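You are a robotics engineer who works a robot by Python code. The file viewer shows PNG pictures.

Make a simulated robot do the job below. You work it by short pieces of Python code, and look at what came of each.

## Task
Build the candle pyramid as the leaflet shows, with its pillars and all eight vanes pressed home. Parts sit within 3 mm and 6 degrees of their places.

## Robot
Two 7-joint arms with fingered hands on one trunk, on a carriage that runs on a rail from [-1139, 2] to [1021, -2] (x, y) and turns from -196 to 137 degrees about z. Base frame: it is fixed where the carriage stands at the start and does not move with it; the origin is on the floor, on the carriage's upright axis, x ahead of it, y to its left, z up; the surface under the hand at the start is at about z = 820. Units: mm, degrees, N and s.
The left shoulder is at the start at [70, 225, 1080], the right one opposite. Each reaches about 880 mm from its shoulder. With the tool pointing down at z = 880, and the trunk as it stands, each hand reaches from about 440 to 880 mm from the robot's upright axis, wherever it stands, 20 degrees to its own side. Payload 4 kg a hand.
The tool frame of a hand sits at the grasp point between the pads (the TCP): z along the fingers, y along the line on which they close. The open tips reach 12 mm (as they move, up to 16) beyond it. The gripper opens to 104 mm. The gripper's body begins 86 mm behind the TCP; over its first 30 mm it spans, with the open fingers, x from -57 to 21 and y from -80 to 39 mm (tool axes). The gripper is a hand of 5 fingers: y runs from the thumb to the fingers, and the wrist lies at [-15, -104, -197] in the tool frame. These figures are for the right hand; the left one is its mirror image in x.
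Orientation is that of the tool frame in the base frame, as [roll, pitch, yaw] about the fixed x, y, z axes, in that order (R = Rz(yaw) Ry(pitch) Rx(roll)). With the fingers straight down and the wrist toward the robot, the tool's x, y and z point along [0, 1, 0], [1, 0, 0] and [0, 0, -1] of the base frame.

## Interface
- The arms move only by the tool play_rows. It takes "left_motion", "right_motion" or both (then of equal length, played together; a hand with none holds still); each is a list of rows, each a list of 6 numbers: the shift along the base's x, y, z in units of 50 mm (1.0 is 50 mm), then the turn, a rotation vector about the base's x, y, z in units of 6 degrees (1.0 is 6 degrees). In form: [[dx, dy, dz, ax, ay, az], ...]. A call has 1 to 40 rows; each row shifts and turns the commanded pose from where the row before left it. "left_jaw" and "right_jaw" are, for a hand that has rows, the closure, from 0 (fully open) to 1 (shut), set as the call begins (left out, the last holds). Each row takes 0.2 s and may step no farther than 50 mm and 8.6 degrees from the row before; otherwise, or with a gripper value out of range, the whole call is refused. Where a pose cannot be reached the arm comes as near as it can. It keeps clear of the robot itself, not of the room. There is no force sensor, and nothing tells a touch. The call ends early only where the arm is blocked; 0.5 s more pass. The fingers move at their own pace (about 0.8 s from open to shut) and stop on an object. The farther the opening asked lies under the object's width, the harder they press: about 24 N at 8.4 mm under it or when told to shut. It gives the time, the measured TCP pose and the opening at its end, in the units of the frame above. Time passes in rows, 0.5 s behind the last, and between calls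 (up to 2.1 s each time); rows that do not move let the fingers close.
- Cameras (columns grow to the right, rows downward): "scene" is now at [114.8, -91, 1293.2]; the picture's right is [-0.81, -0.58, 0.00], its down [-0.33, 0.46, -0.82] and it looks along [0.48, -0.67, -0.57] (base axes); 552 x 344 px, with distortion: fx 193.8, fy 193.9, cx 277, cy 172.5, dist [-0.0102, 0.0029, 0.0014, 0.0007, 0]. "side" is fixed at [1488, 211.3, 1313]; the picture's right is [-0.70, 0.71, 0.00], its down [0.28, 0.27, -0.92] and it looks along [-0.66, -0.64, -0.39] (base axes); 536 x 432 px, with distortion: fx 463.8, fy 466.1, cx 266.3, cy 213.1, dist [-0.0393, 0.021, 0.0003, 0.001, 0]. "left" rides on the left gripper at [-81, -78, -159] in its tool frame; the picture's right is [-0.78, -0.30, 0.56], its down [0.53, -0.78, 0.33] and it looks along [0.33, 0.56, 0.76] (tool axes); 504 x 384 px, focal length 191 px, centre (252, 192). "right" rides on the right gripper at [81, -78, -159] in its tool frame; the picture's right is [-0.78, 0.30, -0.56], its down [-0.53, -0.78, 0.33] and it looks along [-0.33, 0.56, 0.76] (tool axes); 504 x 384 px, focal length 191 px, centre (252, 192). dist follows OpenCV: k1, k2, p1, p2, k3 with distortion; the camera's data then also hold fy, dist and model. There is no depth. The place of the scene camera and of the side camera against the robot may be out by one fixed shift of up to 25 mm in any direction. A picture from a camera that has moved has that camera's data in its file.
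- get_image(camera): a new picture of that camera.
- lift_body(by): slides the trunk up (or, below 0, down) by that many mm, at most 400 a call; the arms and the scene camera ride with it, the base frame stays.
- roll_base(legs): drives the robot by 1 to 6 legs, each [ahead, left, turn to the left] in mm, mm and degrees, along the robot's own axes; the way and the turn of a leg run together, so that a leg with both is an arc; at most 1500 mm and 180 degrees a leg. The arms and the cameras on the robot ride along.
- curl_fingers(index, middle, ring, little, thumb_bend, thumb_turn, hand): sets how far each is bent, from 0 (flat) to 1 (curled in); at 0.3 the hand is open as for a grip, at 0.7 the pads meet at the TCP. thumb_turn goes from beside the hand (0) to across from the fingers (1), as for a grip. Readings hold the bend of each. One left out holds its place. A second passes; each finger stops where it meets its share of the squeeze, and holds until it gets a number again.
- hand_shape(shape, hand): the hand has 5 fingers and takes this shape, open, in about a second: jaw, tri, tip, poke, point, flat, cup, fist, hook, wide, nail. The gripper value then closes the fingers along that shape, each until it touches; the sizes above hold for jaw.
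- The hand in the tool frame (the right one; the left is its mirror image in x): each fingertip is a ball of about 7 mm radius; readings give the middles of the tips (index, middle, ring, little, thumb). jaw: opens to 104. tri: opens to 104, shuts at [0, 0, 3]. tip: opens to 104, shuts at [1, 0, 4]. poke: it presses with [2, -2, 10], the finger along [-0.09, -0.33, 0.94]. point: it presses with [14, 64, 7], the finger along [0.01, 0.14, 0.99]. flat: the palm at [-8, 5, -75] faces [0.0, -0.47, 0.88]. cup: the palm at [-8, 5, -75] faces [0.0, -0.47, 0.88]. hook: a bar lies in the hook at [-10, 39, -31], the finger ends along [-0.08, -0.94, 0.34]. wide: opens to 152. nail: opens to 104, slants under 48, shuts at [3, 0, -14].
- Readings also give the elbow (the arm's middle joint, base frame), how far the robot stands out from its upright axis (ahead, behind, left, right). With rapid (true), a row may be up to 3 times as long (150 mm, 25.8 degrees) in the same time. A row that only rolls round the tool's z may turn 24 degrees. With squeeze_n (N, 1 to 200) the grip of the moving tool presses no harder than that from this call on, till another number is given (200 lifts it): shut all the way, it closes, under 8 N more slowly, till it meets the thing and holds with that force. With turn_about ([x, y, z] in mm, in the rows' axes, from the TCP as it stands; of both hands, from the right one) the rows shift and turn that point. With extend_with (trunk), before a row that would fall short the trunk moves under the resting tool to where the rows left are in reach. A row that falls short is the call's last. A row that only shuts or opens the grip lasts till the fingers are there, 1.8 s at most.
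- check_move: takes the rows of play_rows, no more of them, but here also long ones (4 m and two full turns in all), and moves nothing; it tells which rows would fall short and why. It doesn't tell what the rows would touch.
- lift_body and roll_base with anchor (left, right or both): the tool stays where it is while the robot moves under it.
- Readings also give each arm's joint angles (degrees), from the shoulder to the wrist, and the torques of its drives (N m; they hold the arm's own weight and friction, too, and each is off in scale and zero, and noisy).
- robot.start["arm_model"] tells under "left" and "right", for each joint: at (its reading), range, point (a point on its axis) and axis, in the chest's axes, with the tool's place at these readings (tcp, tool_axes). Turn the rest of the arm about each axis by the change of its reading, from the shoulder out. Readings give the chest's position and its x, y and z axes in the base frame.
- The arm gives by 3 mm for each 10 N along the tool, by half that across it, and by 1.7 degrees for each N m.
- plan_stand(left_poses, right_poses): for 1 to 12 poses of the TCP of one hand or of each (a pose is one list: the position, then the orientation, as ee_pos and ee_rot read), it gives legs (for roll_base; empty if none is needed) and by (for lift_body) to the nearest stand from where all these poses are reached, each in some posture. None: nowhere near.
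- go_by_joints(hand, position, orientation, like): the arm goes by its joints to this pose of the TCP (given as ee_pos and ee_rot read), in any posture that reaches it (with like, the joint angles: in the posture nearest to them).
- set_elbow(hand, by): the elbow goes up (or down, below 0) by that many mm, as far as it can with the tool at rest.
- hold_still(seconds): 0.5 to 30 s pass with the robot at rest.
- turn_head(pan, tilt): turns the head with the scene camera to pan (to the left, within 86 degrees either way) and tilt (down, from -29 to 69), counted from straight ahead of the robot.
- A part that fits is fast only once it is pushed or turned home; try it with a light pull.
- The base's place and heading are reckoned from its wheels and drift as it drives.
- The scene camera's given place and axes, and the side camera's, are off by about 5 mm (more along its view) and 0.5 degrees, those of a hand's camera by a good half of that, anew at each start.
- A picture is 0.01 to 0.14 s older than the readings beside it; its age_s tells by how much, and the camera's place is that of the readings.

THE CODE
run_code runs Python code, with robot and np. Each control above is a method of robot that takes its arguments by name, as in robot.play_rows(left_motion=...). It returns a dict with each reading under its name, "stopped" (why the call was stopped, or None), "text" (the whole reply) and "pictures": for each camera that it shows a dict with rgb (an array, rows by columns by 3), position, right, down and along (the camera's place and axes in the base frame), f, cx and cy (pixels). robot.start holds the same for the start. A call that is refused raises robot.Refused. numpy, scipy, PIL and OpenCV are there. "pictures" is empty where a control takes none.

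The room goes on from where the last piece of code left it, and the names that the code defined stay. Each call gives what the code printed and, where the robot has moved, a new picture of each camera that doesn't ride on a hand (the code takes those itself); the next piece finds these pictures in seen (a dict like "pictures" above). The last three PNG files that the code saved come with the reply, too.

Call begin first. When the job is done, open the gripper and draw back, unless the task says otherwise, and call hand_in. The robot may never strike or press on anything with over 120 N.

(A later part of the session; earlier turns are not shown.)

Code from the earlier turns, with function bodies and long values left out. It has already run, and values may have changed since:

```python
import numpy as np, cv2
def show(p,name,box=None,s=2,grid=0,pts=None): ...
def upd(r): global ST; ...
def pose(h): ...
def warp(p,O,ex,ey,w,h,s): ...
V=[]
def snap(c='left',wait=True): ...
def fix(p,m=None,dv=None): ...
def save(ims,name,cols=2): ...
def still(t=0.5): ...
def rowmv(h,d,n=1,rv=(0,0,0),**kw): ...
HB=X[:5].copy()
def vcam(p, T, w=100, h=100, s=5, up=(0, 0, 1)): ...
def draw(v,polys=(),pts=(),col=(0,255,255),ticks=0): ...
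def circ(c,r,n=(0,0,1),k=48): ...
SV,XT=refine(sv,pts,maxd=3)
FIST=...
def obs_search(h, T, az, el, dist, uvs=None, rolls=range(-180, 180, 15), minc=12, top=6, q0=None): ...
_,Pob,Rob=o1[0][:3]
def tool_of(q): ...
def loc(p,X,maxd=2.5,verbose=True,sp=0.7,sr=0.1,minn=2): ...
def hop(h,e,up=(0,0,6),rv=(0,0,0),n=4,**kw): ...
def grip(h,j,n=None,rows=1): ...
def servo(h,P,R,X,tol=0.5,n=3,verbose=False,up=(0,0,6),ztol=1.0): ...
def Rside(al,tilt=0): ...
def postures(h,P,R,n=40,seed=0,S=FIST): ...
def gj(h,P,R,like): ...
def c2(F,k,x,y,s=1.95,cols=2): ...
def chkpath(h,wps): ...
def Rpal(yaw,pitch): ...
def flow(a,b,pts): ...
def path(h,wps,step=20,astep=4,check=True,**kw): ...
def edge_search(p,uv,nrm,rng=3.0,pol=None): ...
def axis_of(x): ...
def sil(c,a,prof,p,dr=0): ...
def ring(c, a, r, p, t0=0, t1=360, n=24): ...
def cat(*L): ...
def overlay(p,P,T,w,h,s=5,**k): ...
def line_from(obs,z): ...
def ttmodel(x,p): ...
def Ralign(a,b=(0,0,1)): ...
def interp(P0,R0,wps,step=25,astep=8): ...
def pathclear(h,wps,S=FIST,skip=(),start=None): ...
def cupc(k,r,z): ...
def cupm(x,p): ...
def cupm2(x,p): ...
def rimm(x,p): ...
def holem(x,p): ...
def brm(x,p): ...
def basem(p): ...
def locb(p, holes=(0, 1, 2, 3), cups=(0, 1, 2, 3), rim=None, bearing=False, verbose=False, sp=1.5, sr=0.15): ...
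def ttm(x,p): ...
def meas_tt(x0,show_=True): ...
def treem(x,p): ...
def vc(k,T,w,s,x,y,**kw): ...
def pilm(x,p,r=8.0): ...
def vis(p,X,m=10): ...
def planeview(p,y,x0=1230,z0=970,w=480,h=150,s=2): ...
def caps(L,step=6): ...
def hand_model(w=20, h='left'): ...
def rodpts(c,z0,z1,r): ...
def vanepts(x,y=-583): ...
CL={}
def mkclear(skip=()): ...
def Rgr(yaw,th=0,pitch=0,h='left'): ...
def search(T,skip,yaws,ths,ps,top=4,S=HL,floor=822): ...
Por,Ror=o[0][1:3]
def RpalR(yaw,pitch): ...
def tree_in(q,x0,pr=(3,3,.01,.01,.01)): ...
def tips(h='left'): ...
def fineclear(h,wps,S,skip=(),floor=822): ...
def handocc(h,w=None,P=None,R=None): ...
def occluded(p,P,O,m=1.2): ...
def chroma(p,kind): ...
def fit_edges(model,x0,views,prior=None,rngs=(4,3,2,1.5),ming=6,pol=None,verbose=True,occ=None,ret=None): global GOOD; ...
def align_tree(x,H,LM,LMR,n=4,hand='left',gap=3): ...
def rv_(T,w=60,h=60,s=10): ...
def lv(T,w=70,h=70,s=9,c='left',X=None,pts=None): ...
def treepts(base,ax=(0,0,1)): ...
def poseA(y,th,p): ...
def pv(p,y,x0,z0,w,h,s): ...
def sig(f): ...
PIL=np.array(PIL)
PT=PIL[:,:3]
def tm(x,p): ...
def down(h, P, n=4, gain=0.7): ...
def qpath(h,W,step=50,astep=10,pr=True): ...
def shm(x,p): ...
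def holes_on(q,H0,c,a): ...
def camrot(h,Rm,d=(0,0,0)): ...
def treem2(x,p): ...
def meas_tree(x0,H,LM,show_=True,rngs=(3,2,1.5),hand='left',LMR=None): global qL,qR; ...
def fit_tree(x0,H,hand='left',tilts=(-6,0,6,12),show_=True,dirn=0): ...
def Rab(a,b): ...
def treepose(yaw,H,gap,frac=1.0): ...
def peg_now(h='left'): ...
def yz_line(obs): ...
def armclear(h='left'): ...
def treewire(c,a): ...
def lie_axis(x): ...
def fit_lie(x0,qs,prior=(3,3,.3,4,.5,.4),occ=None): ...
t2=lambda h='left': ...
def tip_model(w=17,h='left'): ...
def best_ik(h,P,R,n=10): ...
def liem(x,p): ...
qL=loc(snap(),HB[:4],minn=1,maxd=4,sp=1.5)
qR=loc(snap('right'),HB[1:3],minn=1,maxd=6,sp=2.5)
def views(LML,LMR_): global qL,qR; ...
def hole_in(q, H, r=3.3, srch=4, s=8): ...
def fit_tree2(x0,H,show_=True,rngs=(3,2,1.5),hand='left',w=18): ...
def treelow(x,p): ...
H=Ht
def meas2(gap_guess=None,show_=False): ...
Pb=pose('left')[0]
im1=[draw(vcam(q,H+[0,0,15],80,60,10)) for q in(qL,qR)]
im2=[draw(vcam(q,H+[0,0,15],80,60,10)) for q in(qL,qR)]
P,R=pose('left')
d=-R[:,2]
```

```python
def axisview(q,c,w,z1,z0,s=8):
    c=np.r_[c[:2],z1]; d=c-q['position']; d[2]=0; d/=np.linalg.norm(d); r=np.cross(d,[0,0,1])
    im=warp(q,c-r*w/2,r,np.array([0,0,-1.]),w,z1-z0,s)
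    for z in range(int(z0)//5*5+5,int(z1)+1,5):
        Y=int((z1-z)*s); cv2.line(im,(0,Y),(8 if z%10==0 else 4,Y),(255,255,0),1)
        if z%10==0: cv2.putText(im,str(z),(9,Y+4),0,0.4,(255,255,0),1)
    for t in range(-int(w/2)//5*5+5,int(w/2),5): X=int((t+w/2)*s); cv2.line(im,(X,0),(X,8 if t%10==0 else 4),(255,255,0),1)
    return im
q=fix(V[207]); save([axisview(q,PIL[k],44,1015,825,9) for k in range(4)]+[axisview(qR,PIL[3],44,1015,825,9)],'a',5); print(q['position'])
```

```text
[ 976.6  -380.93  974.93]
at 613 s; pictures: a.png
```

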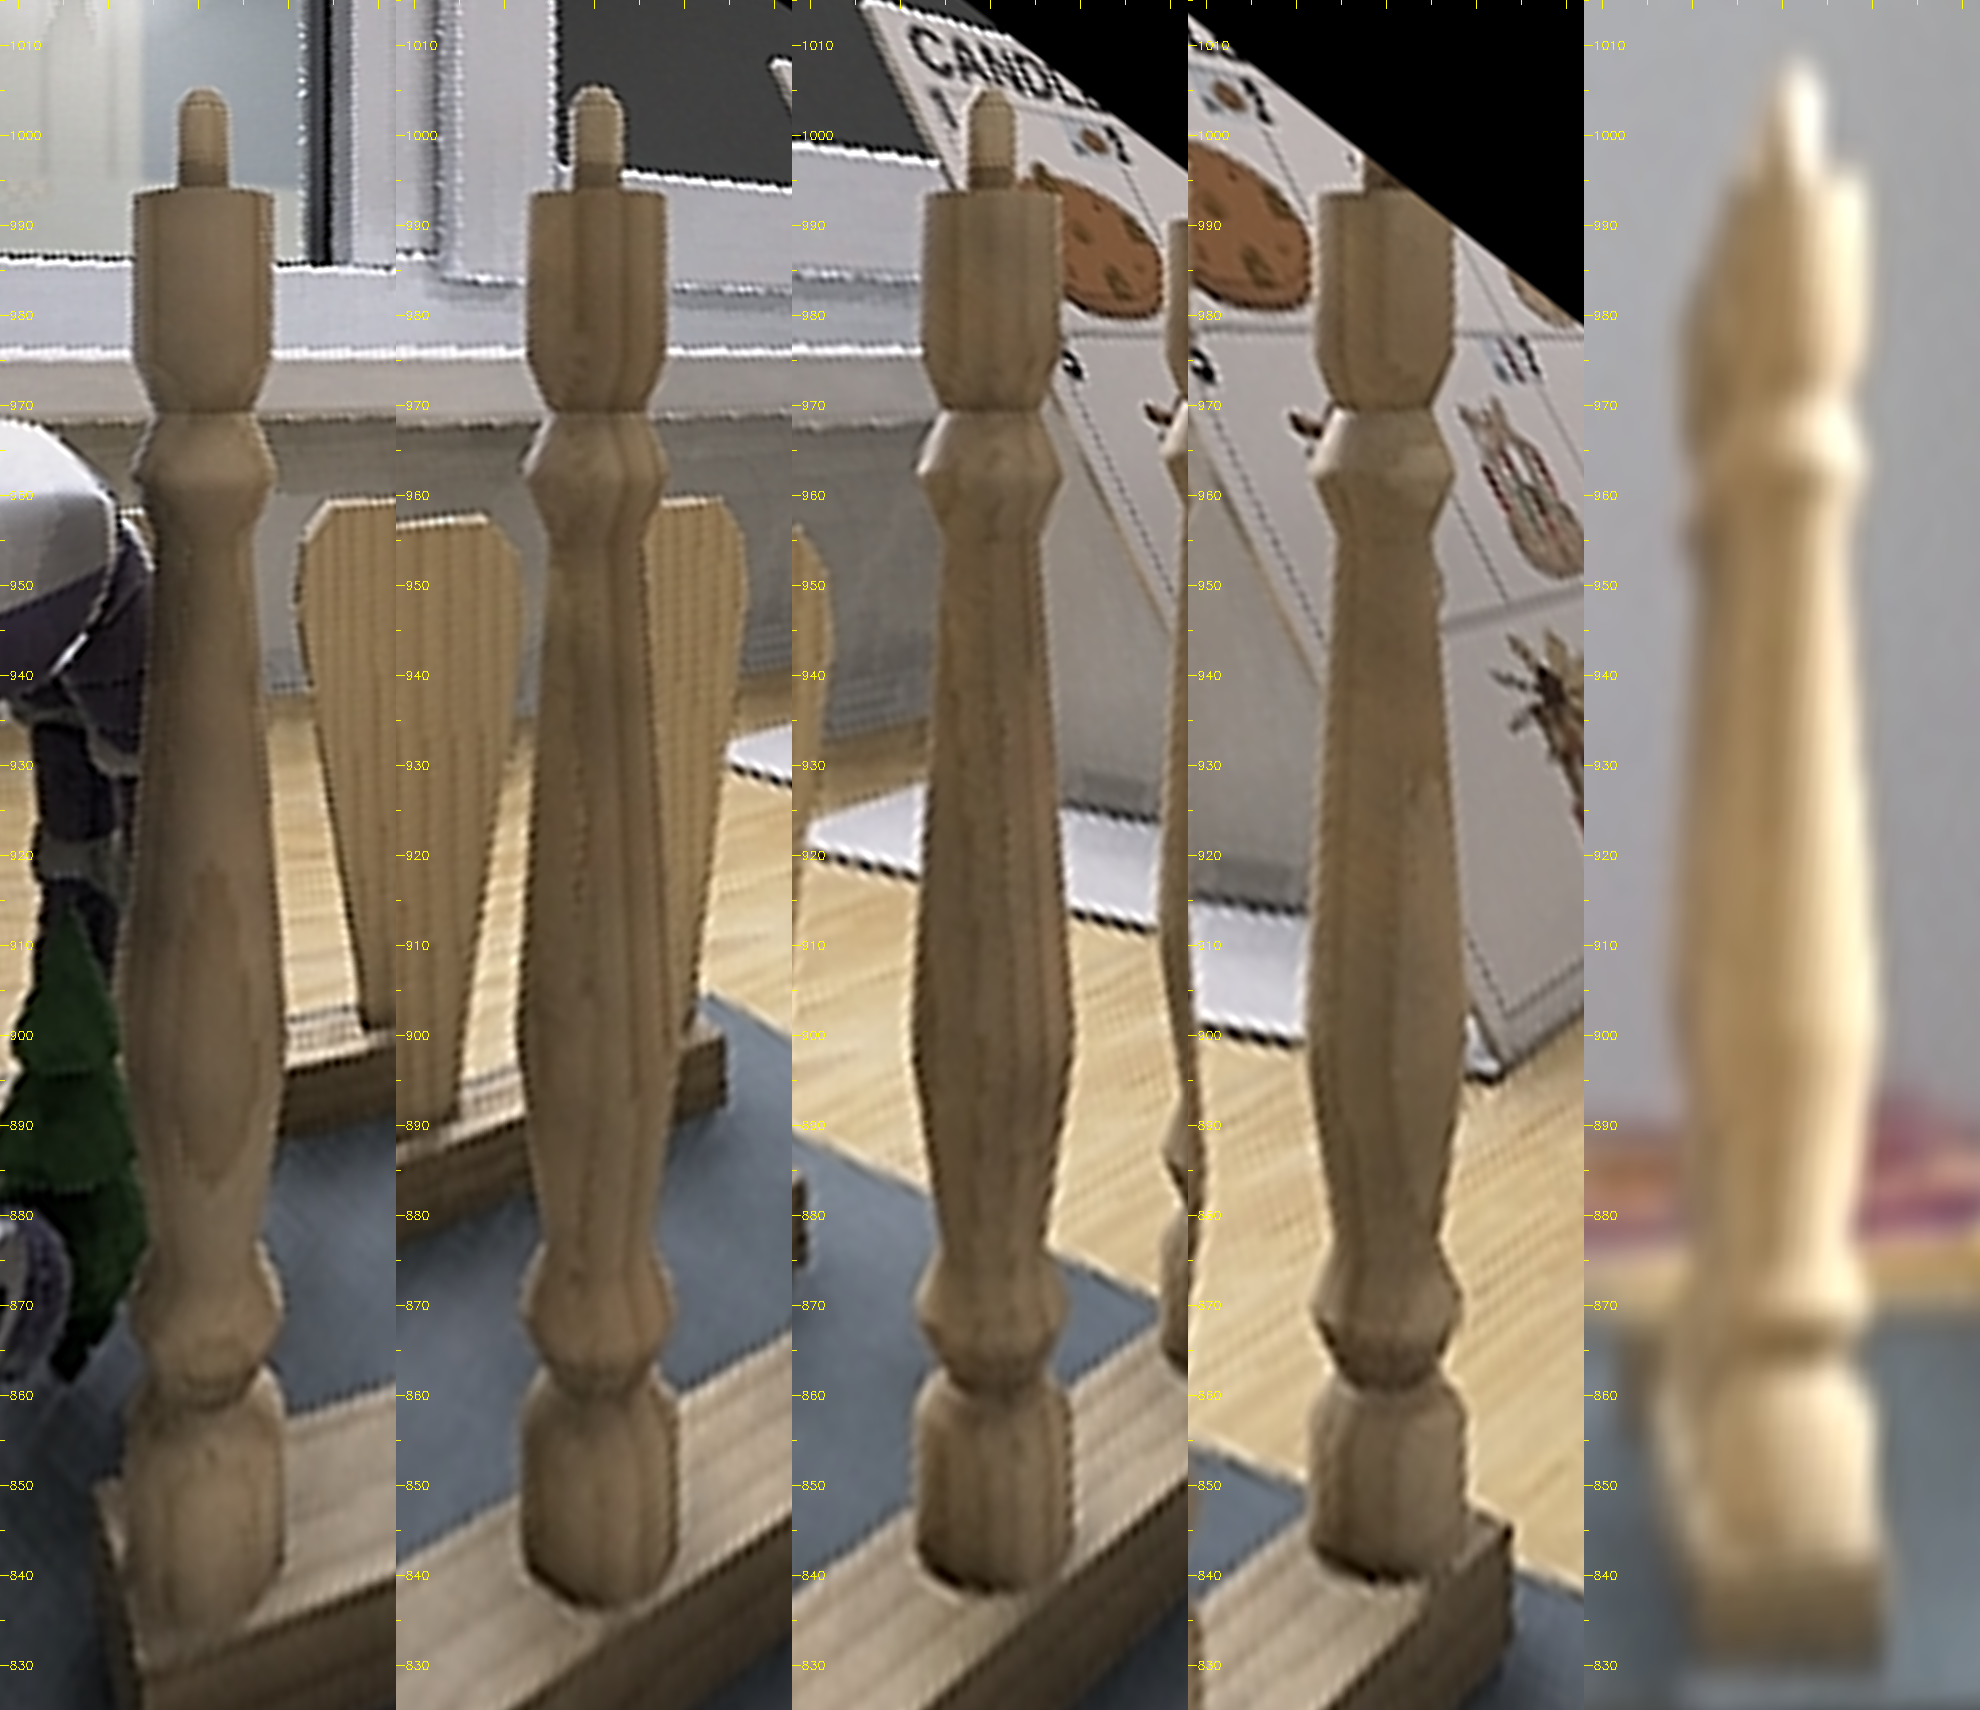

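```python
CL['treeC']=treepts([470,-401,856.5])
P0,R0=pose('left'); RP=Rgr(-15,0,0); 
def pilgrip(k,R=RP,h=141): return np.r_[PIL[k,:2],843.7+h]-R@[0,1.3,3.4]
PG=pilgrip(0)
W=[(P0+[40,25,30],R0),([620,-350,1000],Rgr(-55,-30,0)),([700,-440,1060],Rgr(-30,0,0)),([800,-500,1075],RP),(PG+[0,0,70],RP)]
print(chkpath('left',W+[(PG,RP)])[:300]); qpath('left',W,astep=15); print(fineclear('left',W,tip_model(23)))
```

```text
left hand would fall short: row 2, 3, 4, 5, 6, 7, 8 (row 2: the arm would meet the robot's body; short by 57.0 mm and 12.0 degrees; another posture of the arm reaches the last pose; with extend_with the robot looks for a place from which the rows are in reach)
left fingertips at the last pose, as no
[ 476. -333.  944.] [  33.    6. -100.  116.  -29.  -88.   14.]
[ 496. -321.  959.] [  33.    9. -101.  122.  -30.  -91.   12.]
[ 537. -330.  973.] [ 33.  14. -95. 129. -23. -94.  14.]
[ 579. -340.  986.] [ 32.  20. -87. 136. -14. -96.  15.]
[ 620. -350. 1000.] [ 32.  26. -77. 141.  -3. -98.  18.]
[ 647. -380. 1020.] [ 32.  30. -63. 141.  12. -96.  22.]
[ 673. -410. 1040.] [ 33.  34. -50. 138.  26. -94.  27.]
[ 700. -440. 1060.] [ 33.  36. -39. 133.  39. -93.  30.]
[ 733. -460. 1065.] [ 33.  39. -35. 131.  41. -92.  31.]
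[ 767. -480. 1070.] [ 33.  42. -31. 129.  42. -91.  31.]
[ 800. -500. 1075.] [ 33.  44. -28. 126.  43. -90.  31.]
[ 845. -500. 1069.] [ 28.  51. -23. 124.  48. -84.  27.]
[ 889. -500. 1064.] [ 22.  57. -17. 122.  53. -78.  22.]
[ 934. -501. 1058.] [ 16.  62. -12. 118.  59. -72.  17.]
((43.8, 'pil4', [-0.0, 23.0, 4.0]), [934.0, -501.0, 1058.0])
at 613 s; pictures: scene, side
```

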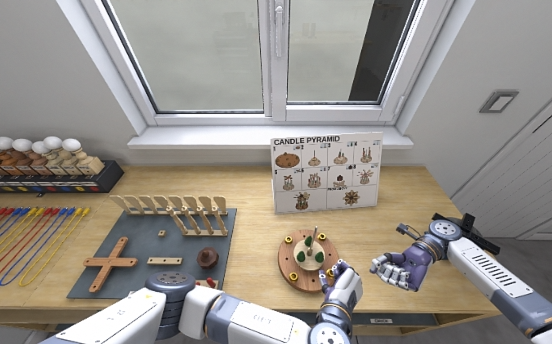

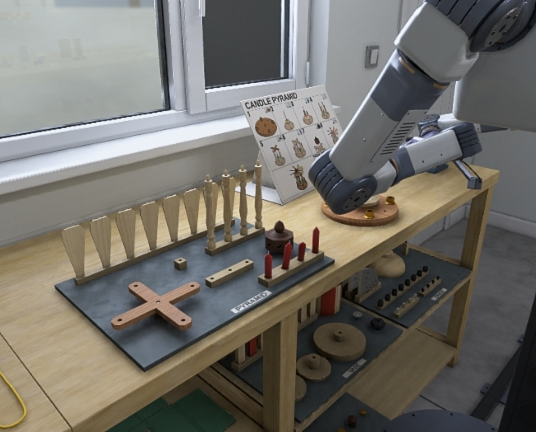

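```python
W=[([560,-340,935],R0),([630,-370,935],Rgr(-60,-40,0)),([670,-420,980],Rgr(-40,-10,0)),([700,-460,1060],Rgr(-30,0,0)),([800,-500,1075],RP),(PG+[0,0,70],RP)]
t=chkpath('left',W+[(PG,RP)]); print(t[:200]); print(fineclear('left',W,tip_model(23)))
if t.startswith('every'):
    path('left',W[:4],step=25,astep=6)
    r=upd(robot.hand_shape(shape='tri',hand='left')); grip('left',0.70)
    path('left',W[4:],step=25,astep=6); still()
    q=loc(snap(),XT[3:9]); save([show(q,None,s=2,pts=PT),draw(vcam(q,PT[0]-[0,0,10],110,110,7),[circ(p,7.8) for p in PT])],'a')
```

```text
every row is in reach
left fingertips at the last pose, as now bent (base frame): [[927.0, -522.0, 985.0], [943.0, -498.0, 1035.0], [959.0, -500.0, 1043.0], [970.0, -502.0, 1050.0], [940.0, -477.0, 98
((39.1, 'treeC', [-0.0, 23.0, 4.0]), [485.0, -344.0, 931.0])
left at [ 700.6 -457.8 1062.9] err [0.6 2.2 2.9] q [47.5, 44.3, -53.1, 129.9, 45.8, -82.2, 38.7] elbow [1045.0, -265.4, 1150.8] tips [[-0.1, 22.9, 3.4], [8.6, -3.9, -46.9], [-0.4, -23.1, 3.1]]
gap 30.1 tips [[-9.3, 19.7, 4.4], [8.4, 20.4, 3.2], [24.9, -7.0, -57.8], [35.8, -8.1, -64.0], [-0.1, -18.8, 2.3]]
left at [ 934.2 -504.9 1057.1] err [ 0.56 -4.36 -1.  ] q [34.5, 75.5, -39.7, 117.7, 62.3, -57.2, 25.5] elbow [1145.2, -136.5, 1248.0] tips [[-8.9, 21.9, 4.0], [8.3, 22.1, 3.5], [0.0, -23.9, 2.9]]
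loc n 5 dv [ 0.67  0.27 -0.02  0.04 -0.07 -0.01] res [0.11 0.06 0.05 0.11 0.12]
at 623 s; pictures: scene, side, a.png
```

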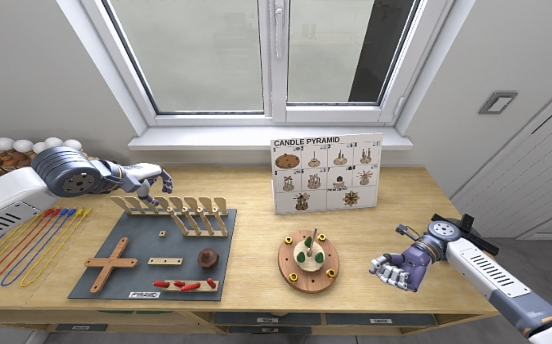

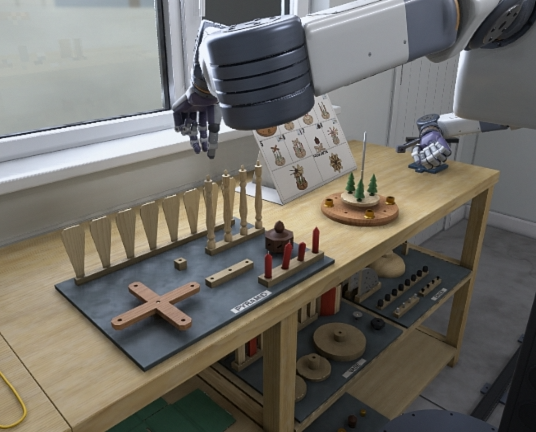

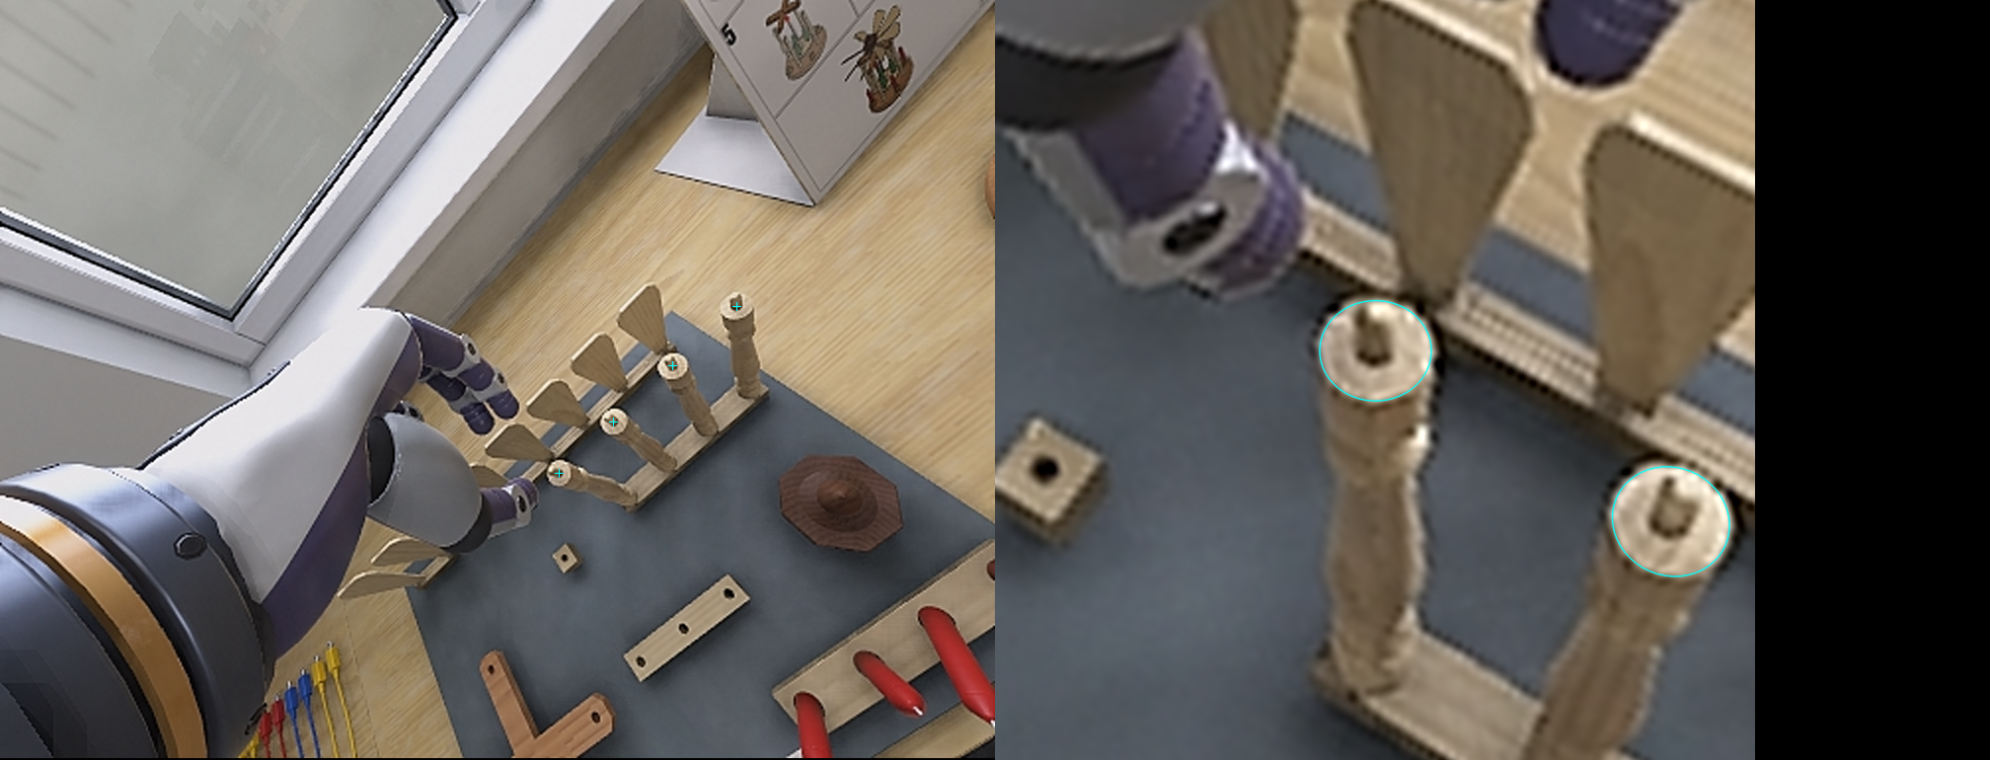

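```python
def rack_pick(k,R=RP,h=141,sq=12):
    PG=pilgrip(k,R,h)
    q=loc(snap(),XT[3:9],verbose=False); e=PG+[0,0,20]-tool_of(q)[0]; rowmv('left',e,n=6); still()
    q=loc(snap(),XT[3:9],verbose=False); e=PG-tool_of(q)[0]; rowmv('left',e*[.7,.7,1],n=5); still()
    q=servo('left',PG,R,XT[3:9],tol=0.7,n=2,ztol=1.5)
    grip('left',1.0,sq); still(); q1=loc(snap(),XT[3:9],verbose=False)
    return q,q1
q0,q1=rack_pick(0)
def pilwire(b,a=(0,0,1)):
    a=np.array(a,float); return [circ(b+a*z,r,a) for z,r in((0,8.7),(26,8.3),(56,9),(119,8),(150,7.8),(161,2.5))]
b0=np.r_[PIL[0,:2],843.7]
save([draw(vcam(q,b0+[0,0,110],110,130,7),pilwire(b0)) for q in(q0,q1)],'a')
```

```text
servo 0 at [ 934.32 -500.6   987.03] err [ 0.68 -0.05 -1.07] rot [-0.2  -0.01  0.28]
gap 7.8 tips [[-9.6, 11.2, 4.2], [9.5, 6.6, 2.8], [24.3, -6.9, -61.9], [36.5, -7.6, -67.2], [-1.6, -10.3, 1.8]]
at 630 s; pictures: scene, side, a.png
```

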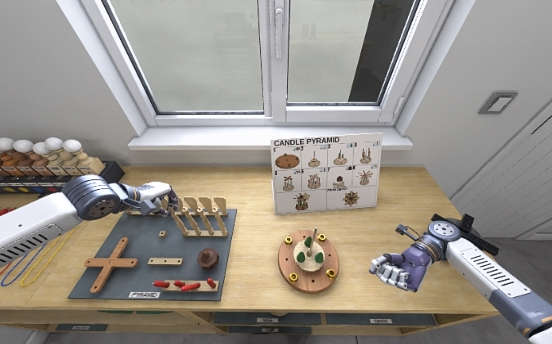

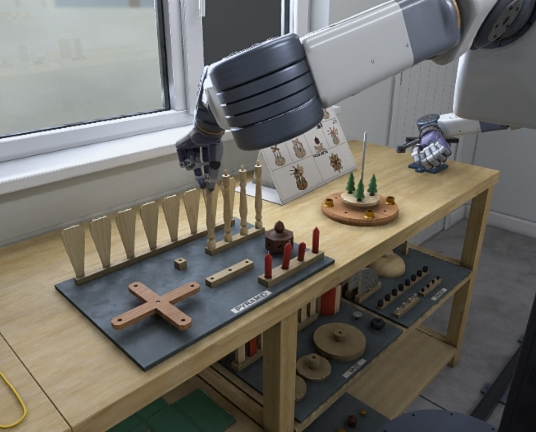

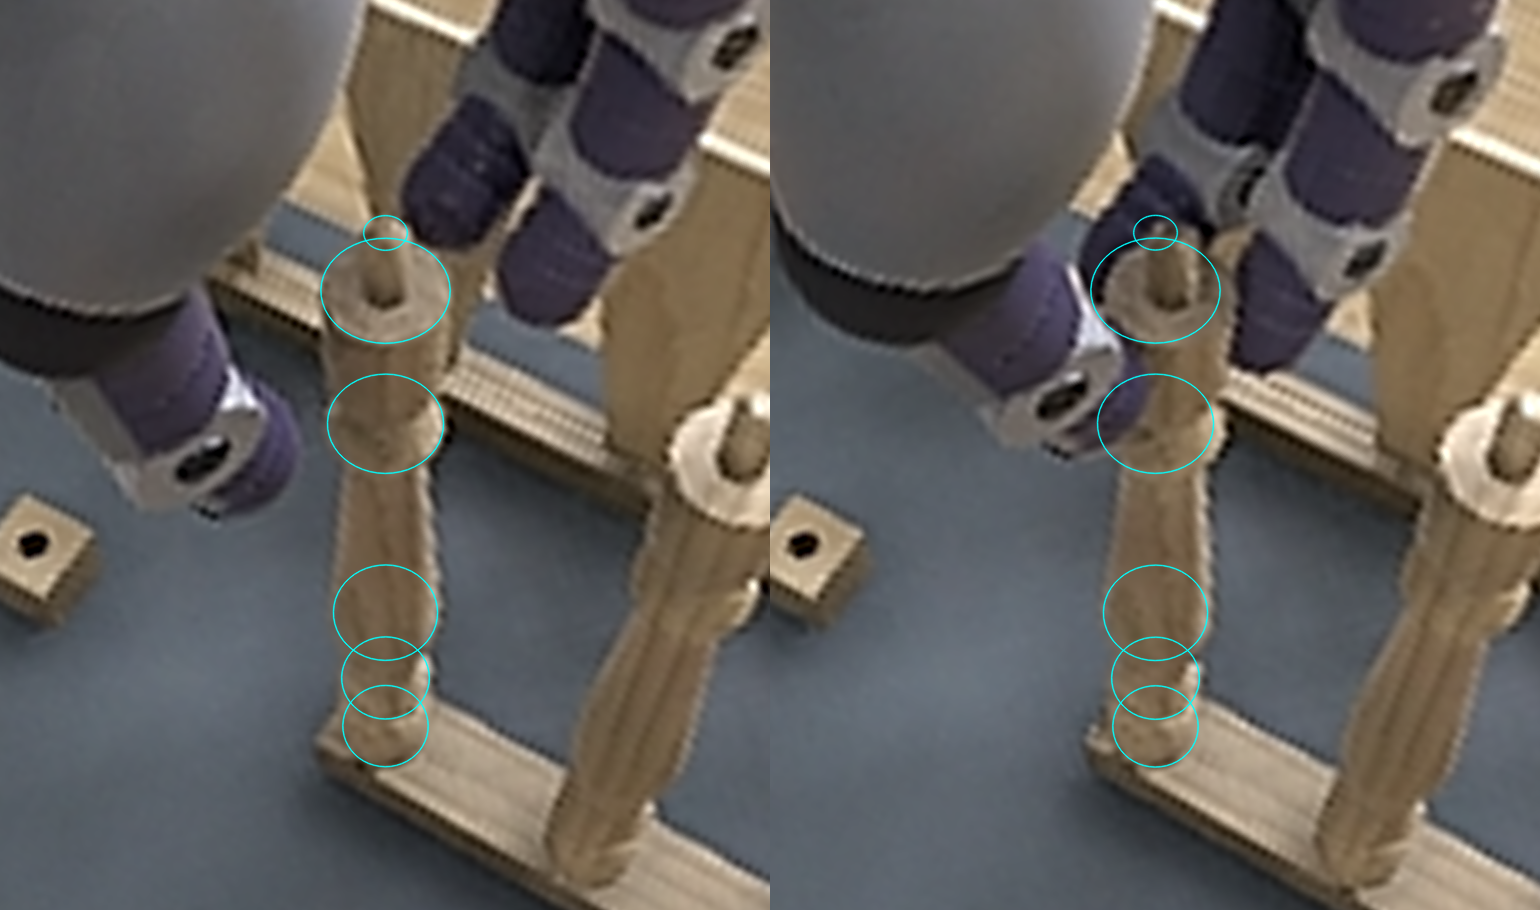

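```python
still(1.0); print(tips())
rowmv('left',[0,0,20],n=8); still(); print(tips()); q1=loc(snap(),XT[3:9],verbose=False); d1=tool_of(q1)[0]-tool_of(q0)[0]
still(2.0); print(tips()); q2=loc(snap(),XT[3:9],verbose=False)
sd=snap('side')
save([draw(vcam(q,b0+d1+[0,0,110],110,130,6),pilwire(b0+d1)) for q in(q1,q2)]+[show(sd,None,box=(170,130,280,270),s=5.5)],'a',3)
```

```text
[[-9.6, 11.2, 4.2], [9.5, 6.6, 2.8], [0.0, -10.8, 3.7]]
[[-9.3, 11.3, 4.4], [8.5, 7.4, 4.5], [1.3, -11.0, 1.6]]
[[-8.1, 12.4, 4.3], [9.2, 7.1, 4.3], [-0.7, -11.2, 2.1]]
at 635 s; pictures: scene, side, a.png
```

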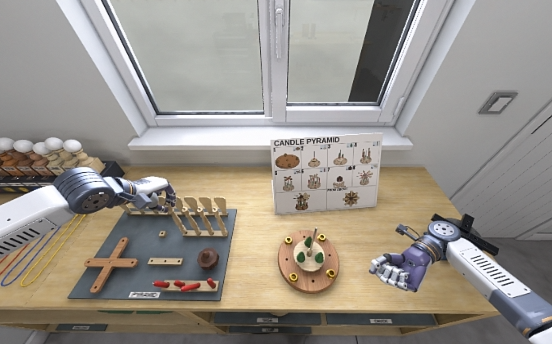

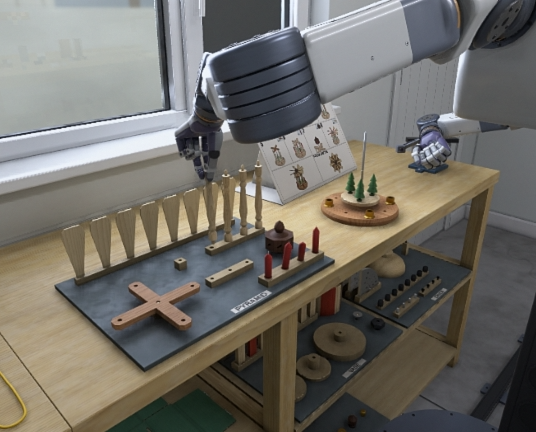

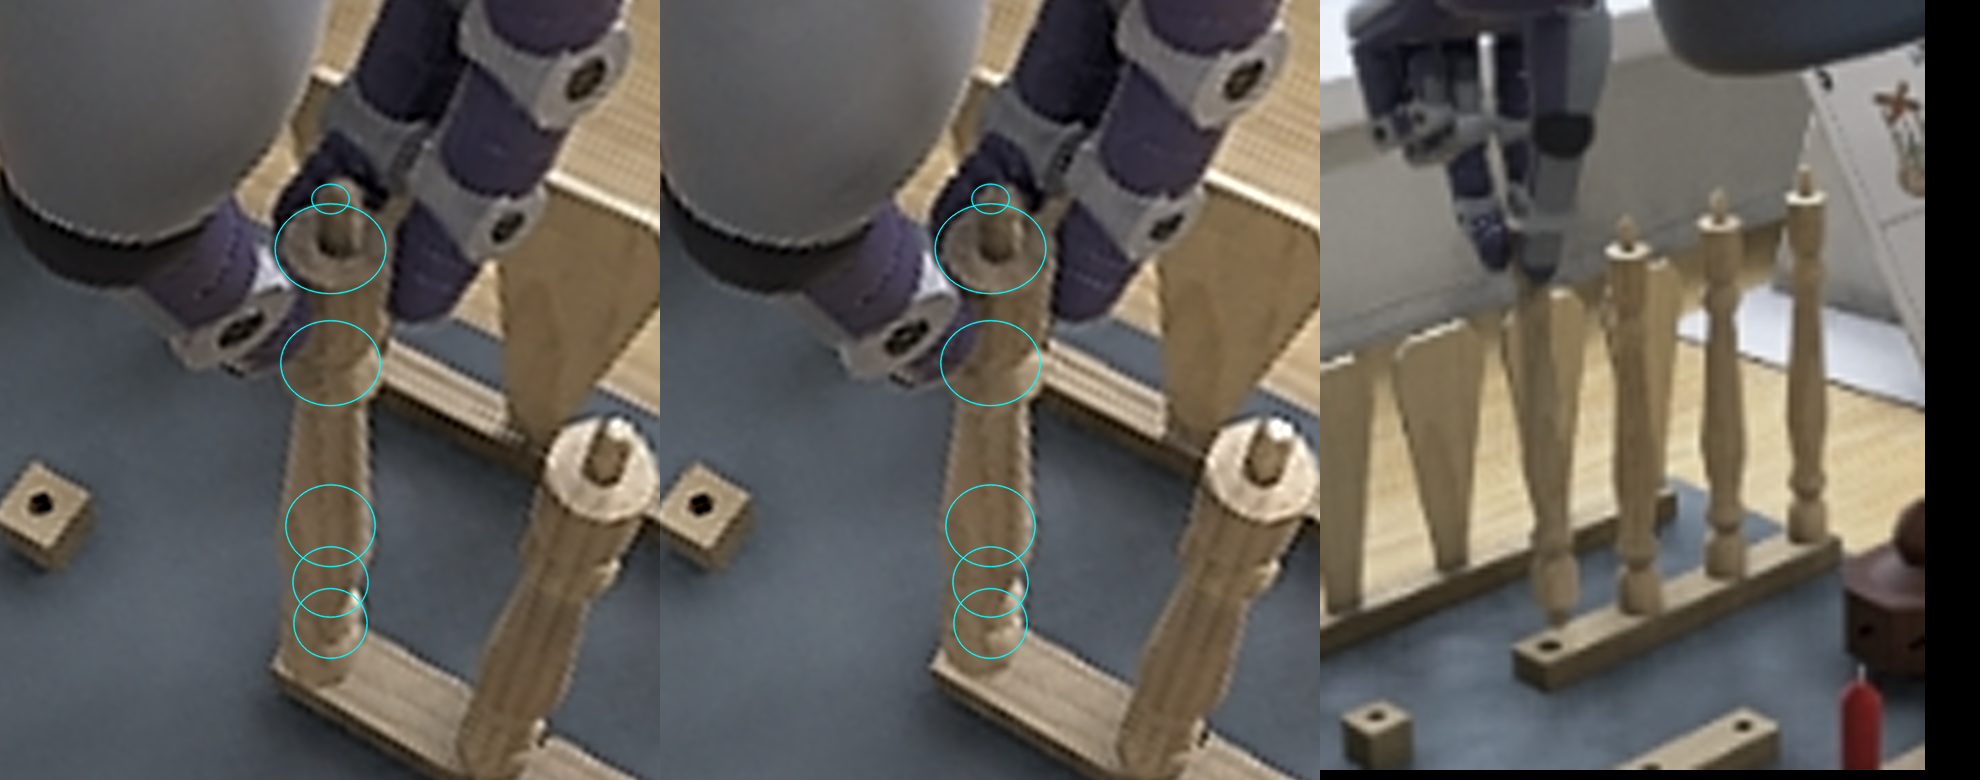

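```python
PROF=[(0,8.7),(14,8.7),(19,5.5),(26,8.3),(33,5.8),(56,9.0),(112,5.4),(119,8.0),(125.5,5.3),(132,7.8),(150,7.8)]
def prad(h): return np.interp(h,*zip(*PROF))
def pilm2(x,p):
    a=axis_of(x); c=x[:3]; el=np.degrees(np.arcsin((p['position']-c)@a/np.linalg.norm(p['position']-c))); dr=x[5] if p['cam']=='left' else x[6]
    if el>40:
        return cat(sil(c,a,[(z,prad(z)+dr) for z in(2,5,8,57,62,68,74,80,86,92,98,104,119)],p),ring(c,a,8.7+dr,p,-70,70,11),ring(c+150*a,a,7.8+dr,p,-60,60,7),ring(c+150*a,a,7.8+dr,p,130,230,5))
    return cat(sil(c,a,[(z,prad(z)+dr) for z in(2,4,6,8,10,12,26,38,44,50,57,65,75,85,95,105,119)]+[(z,PEGR+dr) for z in(-2.5,-4,-5.5,-7)],p),ring(c,a,8.7,p,40,70,3),ring(c,a,8.7,p,-70,-40,3))
PEGR=3.3
def fit_pil(x0,qs,prior=(3,3,1,3,3,.4,.4),rngs=(3,2,1.5),verbose=True,w=11):
    O=handocc('left',w,*tool_of(qs[0])) if qs[0]['cam']=='left' else None
    return fit_edges(pilm2,np.r_[x0[:5],0,0],qs,prior=prior,rngs=rngs,occ=O,verbose=verbose)
x=np.r_[b0+d1+[4,3,0],-1.5,-1]
for i in range(4):
    still(1.0); q=loc(snap(),XT[3:9],verbose=False); x=fit_pil(x,[q]); Pt,Rt=tool_of(q); print('   in tool',Rt.T@(x[:3]-Pt),tips())
save([overlay(q,pilm2(x,q)[0][GOOD[0]],x[:3]+[0,0,90],70,110,9)],'a')
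Wr=[(Por+[-70,0,60],Ror),([350,-350,1010],RpalR(70,70)),([330,-400,1010],RpalR(20,30)),(Pob+[-60,30,70],Rob),(Pob,Rob)]
print(chkpath('right',Wr)[:200],pathclear('right',Wr,S=FIST))
```

```text
fit [ 932.27 -496.97  864.55   -0.01   -1.7    -0.44    0.  ] sd [0.25 0.37 0.98 0.12 0.15 0.09 0.4 ] ['48/49 med 0.24']
   in tool [ -2.88  -4.24 143.3 ] [[-8.1, 12.4, 4.3], [8.6, 6.1, 3.8], [-1.1, -10.4, 2.7]]
fit [ 932.59 -497.83  864.76   -0.6    -1.89    0.39    0.  ] sd [0.25 0.37 0.98 0.12 0.16 0.08 0.4 ] ['48/49 med 0.13']
   in tool [ -2.31  -3.49 143.15] [[-8.1, 12.4, 4.3], [8.6, 6.1, 3.8], [-1.1, -10.4, 2.7]]
fit [ 930.38 -500.04  864.73    0.45   -1.08    0.32    0.  ] sd [0.29 0.42 0.98 0.14 0.17 0.09 0.4 ] ['47/49 med 0.21']
   in tool [ -3.9   -0.79 143.16] [[-9.6, 11.2, 3.6], [7.5, 8.6, 3.8], [0.7, -11.5, 3.1]]
fit [ 931.85 -498.26  864.81    0.02   -1.69    0.46    0.  ] sd [0.25 0.38 0.97 0.13 0.16 0.09 0.4 ] ['48/49 med 0.20']
   in tool [ -2.96  -2.89 143.03] [[-7.7, 10.3, 4.2], [8.7, 6.8, 4.3], [0.7, -11.5, 3.1]]
every row is in reach
right fingertips at the last pose, as now bent (base frame): [[394.0, -531.0, 924.0], [387.0, -544.0, 928.0], [377.0, -556.0, 933.0], [369.0, -564.0, 939.0], [440.0, -536.0, 916. (32.0, 'jig', 6, array([ 362., -333.,  985.]))
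at 639 s; pictures: scene, side, a.png
```

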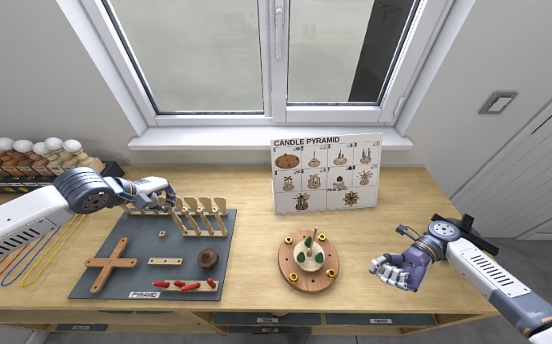

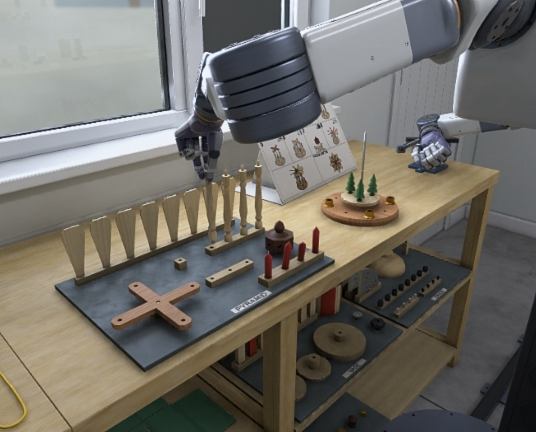

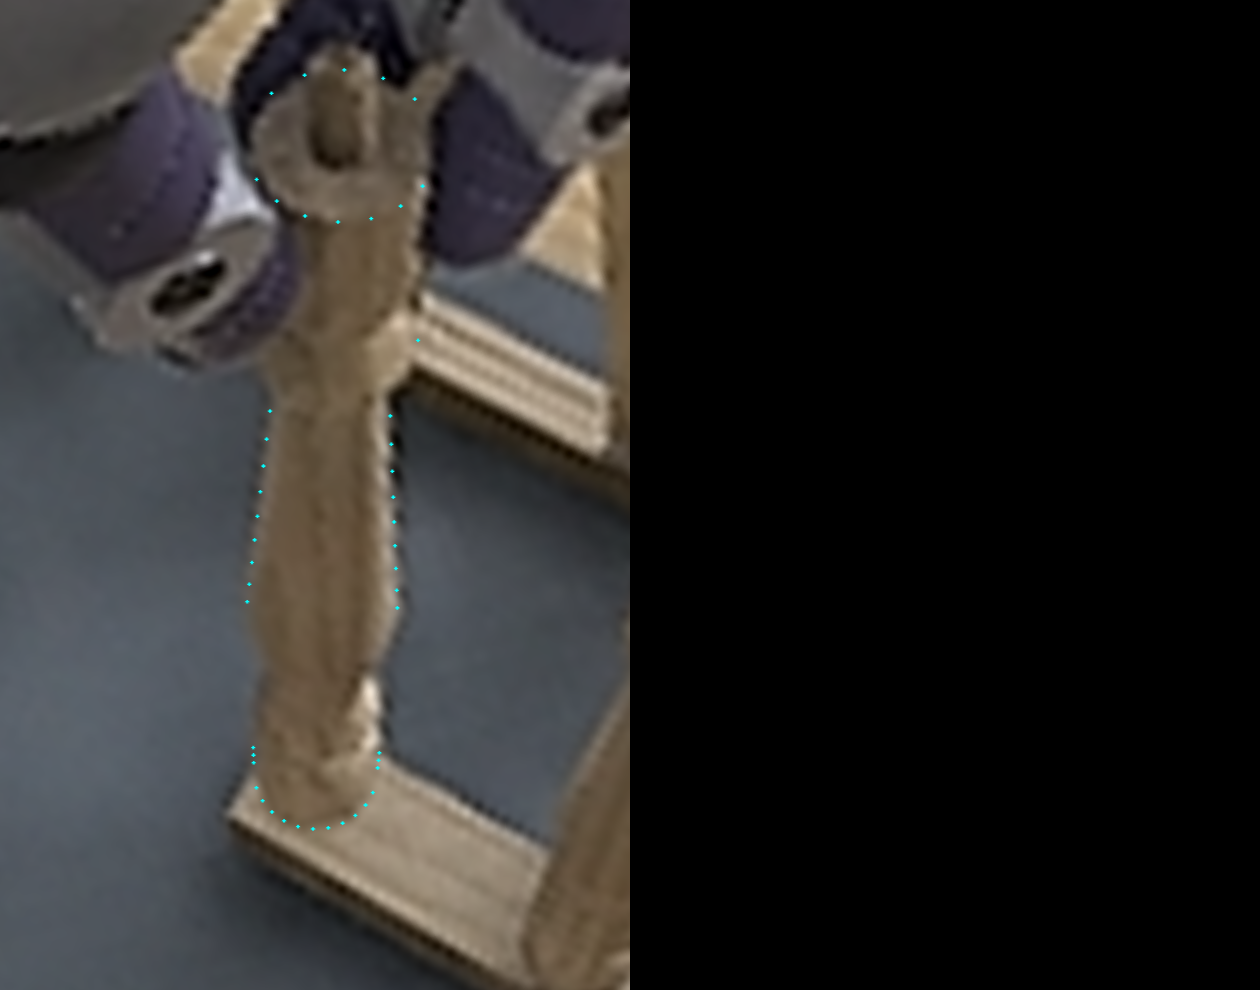

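```python
grip('left',1.0,5)
for i in range(5):
    still(1.0); q=loc(snap(),XT[3:9],verbose=False); x=fit_pil(x,[q],verbose=False); Pt,Rt=tool_of(q); print('   in tool',Rt.T@(x[:3]-Pt),x[3:5],tips())
```

```text
gap 6.2 tips [[-8.1, 11.9, 4.0], [9.0, 8.9, 4.0], [24.7, -2.9, -66.6], [36.6, -6.2, -70.4], [0.7, -11.9, 2.9]]
   in tool [ -2.11  -2.85 143.11] [-0.75 -1.44] [[-8.1, 11.9, 4.0], [9.5, 7.7, 3.2], [0.7, -11.9, 2.9]]
   in tool [ -2.88  -6.96 143.1 ] [-0.85 -3.17] [[-8.1, 11.9, 4.0], [9.5, 7.7, 3.2], [-0.3, -12.2, 1.8]]
   in tool [ -2.76  -6.96 142.99] [-0.93 -3.21] [[-8.1, 11.9, 4.0], [9.5, 7.7, 3.2], [-0.3, -12.2, 1.8]]
   in tool [ -2.8   -6.99 142.89] [-0.93 -3.2 ] [[-8.1, 11.9, 4.0], [9.5, 7.7, 3.2], [-0.3, -12.2, 1.8]]
   in tool [ -2.85  -6.96 142.86] [-0.9  -3.19] [[-8.1, 11.9, 4.0], [9.5, 7.7, 3.2], [-0.3, -12.2, 1.8]]
at 645 s; pictures: scene, side
```

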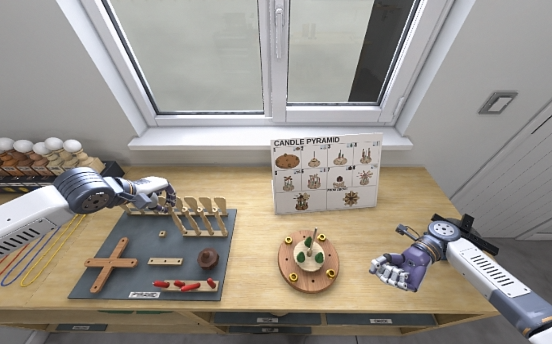

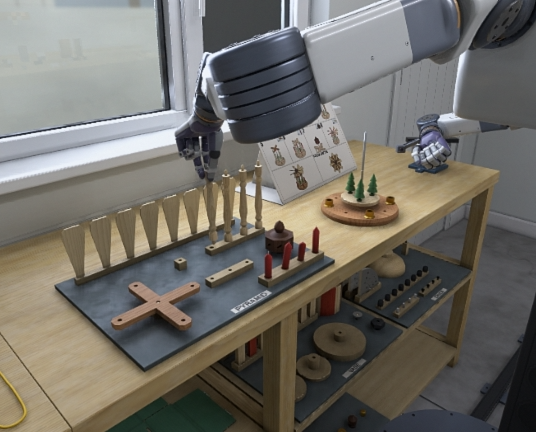

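```python
path('right',Wr,step=25,astep=6)
pb=Rt.T@(x[:3]-Pt); pa=Rt.T@axis_of(x)
def pilpose(yaw,H,gap):
    R=Rgr(yaw,0,0); R=Rab(R@pa,[0,0,1])@R; return np.array(H)+[0,0,gap]-R@pb,R
P0,R0=pose('left'); Pq,Rq=pilpose(-15,HB[0],40)
W=[(P0+[0,10,40],R0),([925,-455,1090],R0),([720,-455,1090],R0),([620,-480,1050],Rq),(Pq+[25,0,0],Rq)]
t=chkpath('left',W+[pilpose(-15,HB[0],-2)]); print(t[:200]); qpath('left',W,step=80)
```

```text
right at [ 435.3 -563.8  895.4] err [ 2.24 -0.2  -1.53] q [17.5, 28.2, -20.8, 63.2, 130.8, -65.1, -124.9] elbow [217.1, -183.0, 1033.3] tips [[5.8, -6.6, -56.9], [-9.1, -7.3, -57.3], [19.6, 18.1, -18.8]]
every row is in reach
left fingertips at the last pose, as now bent (base frame): [[496.0, -496.0, 979.0], [514.0, -497.0, 980.0], [534.0, -485.0, 1047.0], [546.0, -487.0, 1051.0], [511.0, -475.0, 980
[ 934. -491. 1048.] [ 32.  78. -40. 120.  61. -54.  27.]
[ 925. -455. 1090.] [ 32.  86. -37. 128.  66. -56.  32.]
[ 857. -455. 1090.] [ 36.  71. -37. 133.  56. -72.  40.]
[ 788. -455. 1090.] [ 42.  56. -42. 135.  47. -85.  46.]
[ 720. -455. 1090.] [ 47.  42. -49. 134.  40. -96.  52.]
[ 670. -468. 1070.] [ 47.  33. -56. 129.  31. -96.  54.]
[ 620. -480. 1050.] [ 47.  25. -61. 123.  23. -95.  56.]
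[ 577. -484. 1037.] [ 48.  19. -64. 118.  20. -95.  58.]
[ 533. -488. 1025.] [ 48.  12. -67. 111.  16. -94.  59.]
at 656 s; pictures: scene, side
```

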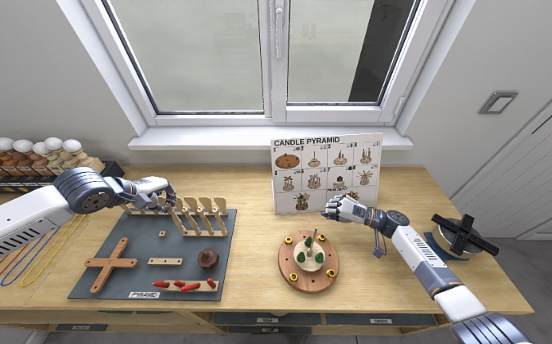

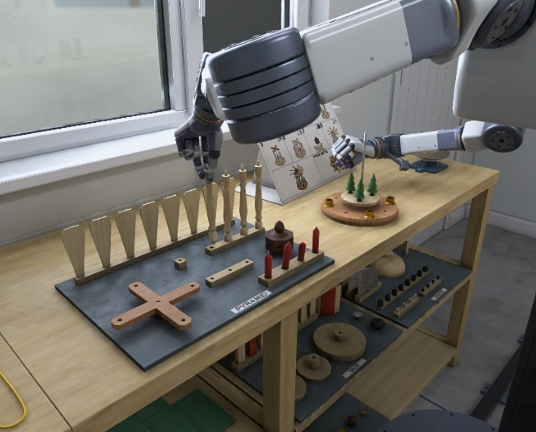

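```python
W=[(P0+[0,8,25],R0),([915,-460,1060],R0),([720,-460,1065],R0),([620,-480,1050],Rq),(Pq+[25,0,0],Rq)]
path('left',W,step=14,astep=3); still(1.0); print(tips())
views(HB[:4],HB[:2]); Pt,Rt=tool_of(qL); a=Rt@pa
x=fit_pil(np.r_[Pt+Rt@pb,np.degrees(np.arctan(a[:2]/a[2]))],[qL,qR],prior=(3,3,2,3,3,.4,.4)); print(Rt.T@(x[:3]-Pt))
def showpil(x,H,w=70,h=70,s=12,dz=10): save([overlay(q,np.r_[pilm2(x,q)[0][g],[H]],(x[:3]+H)/2+[0,0,dz],w,h,s) for q,g in zip((qL,qR),GOOD)],'a')
showpil(x,HB[0],100,100,9); save([show(q,None,s=1.9) for q in (qL,qR)],'b')
```

```text
left at [ 532.8 -486.  1026.3] err [-0.38  1.62  1.75] q [49.1, 11.9, -68.1, 111.3, 16.5, -94.1, 59.9] elbow [872.8, -329.6, 1107.2] tips [[-8.9, 10.8, 3.2], [8.7, 7.9, 4.6], [0.7, -13.6, 2.8]]
[[-8.9, 10.8, 3.2], [8.7, 7.9, 4.6], [0.3, -11.8, 3.2]]
fit [ 526.22 -488.1   883.65    1.22    1.04    0.04   -1.  ] sd [0.29 0.14 0.15 0.15 0.08 0.07 0.07] ['39/49 med 0.18', '48/48 med 0.37']
[ -6.36  -6.18 141.38]
at 665 s; pictures: scene, side, a.png, b.png
```

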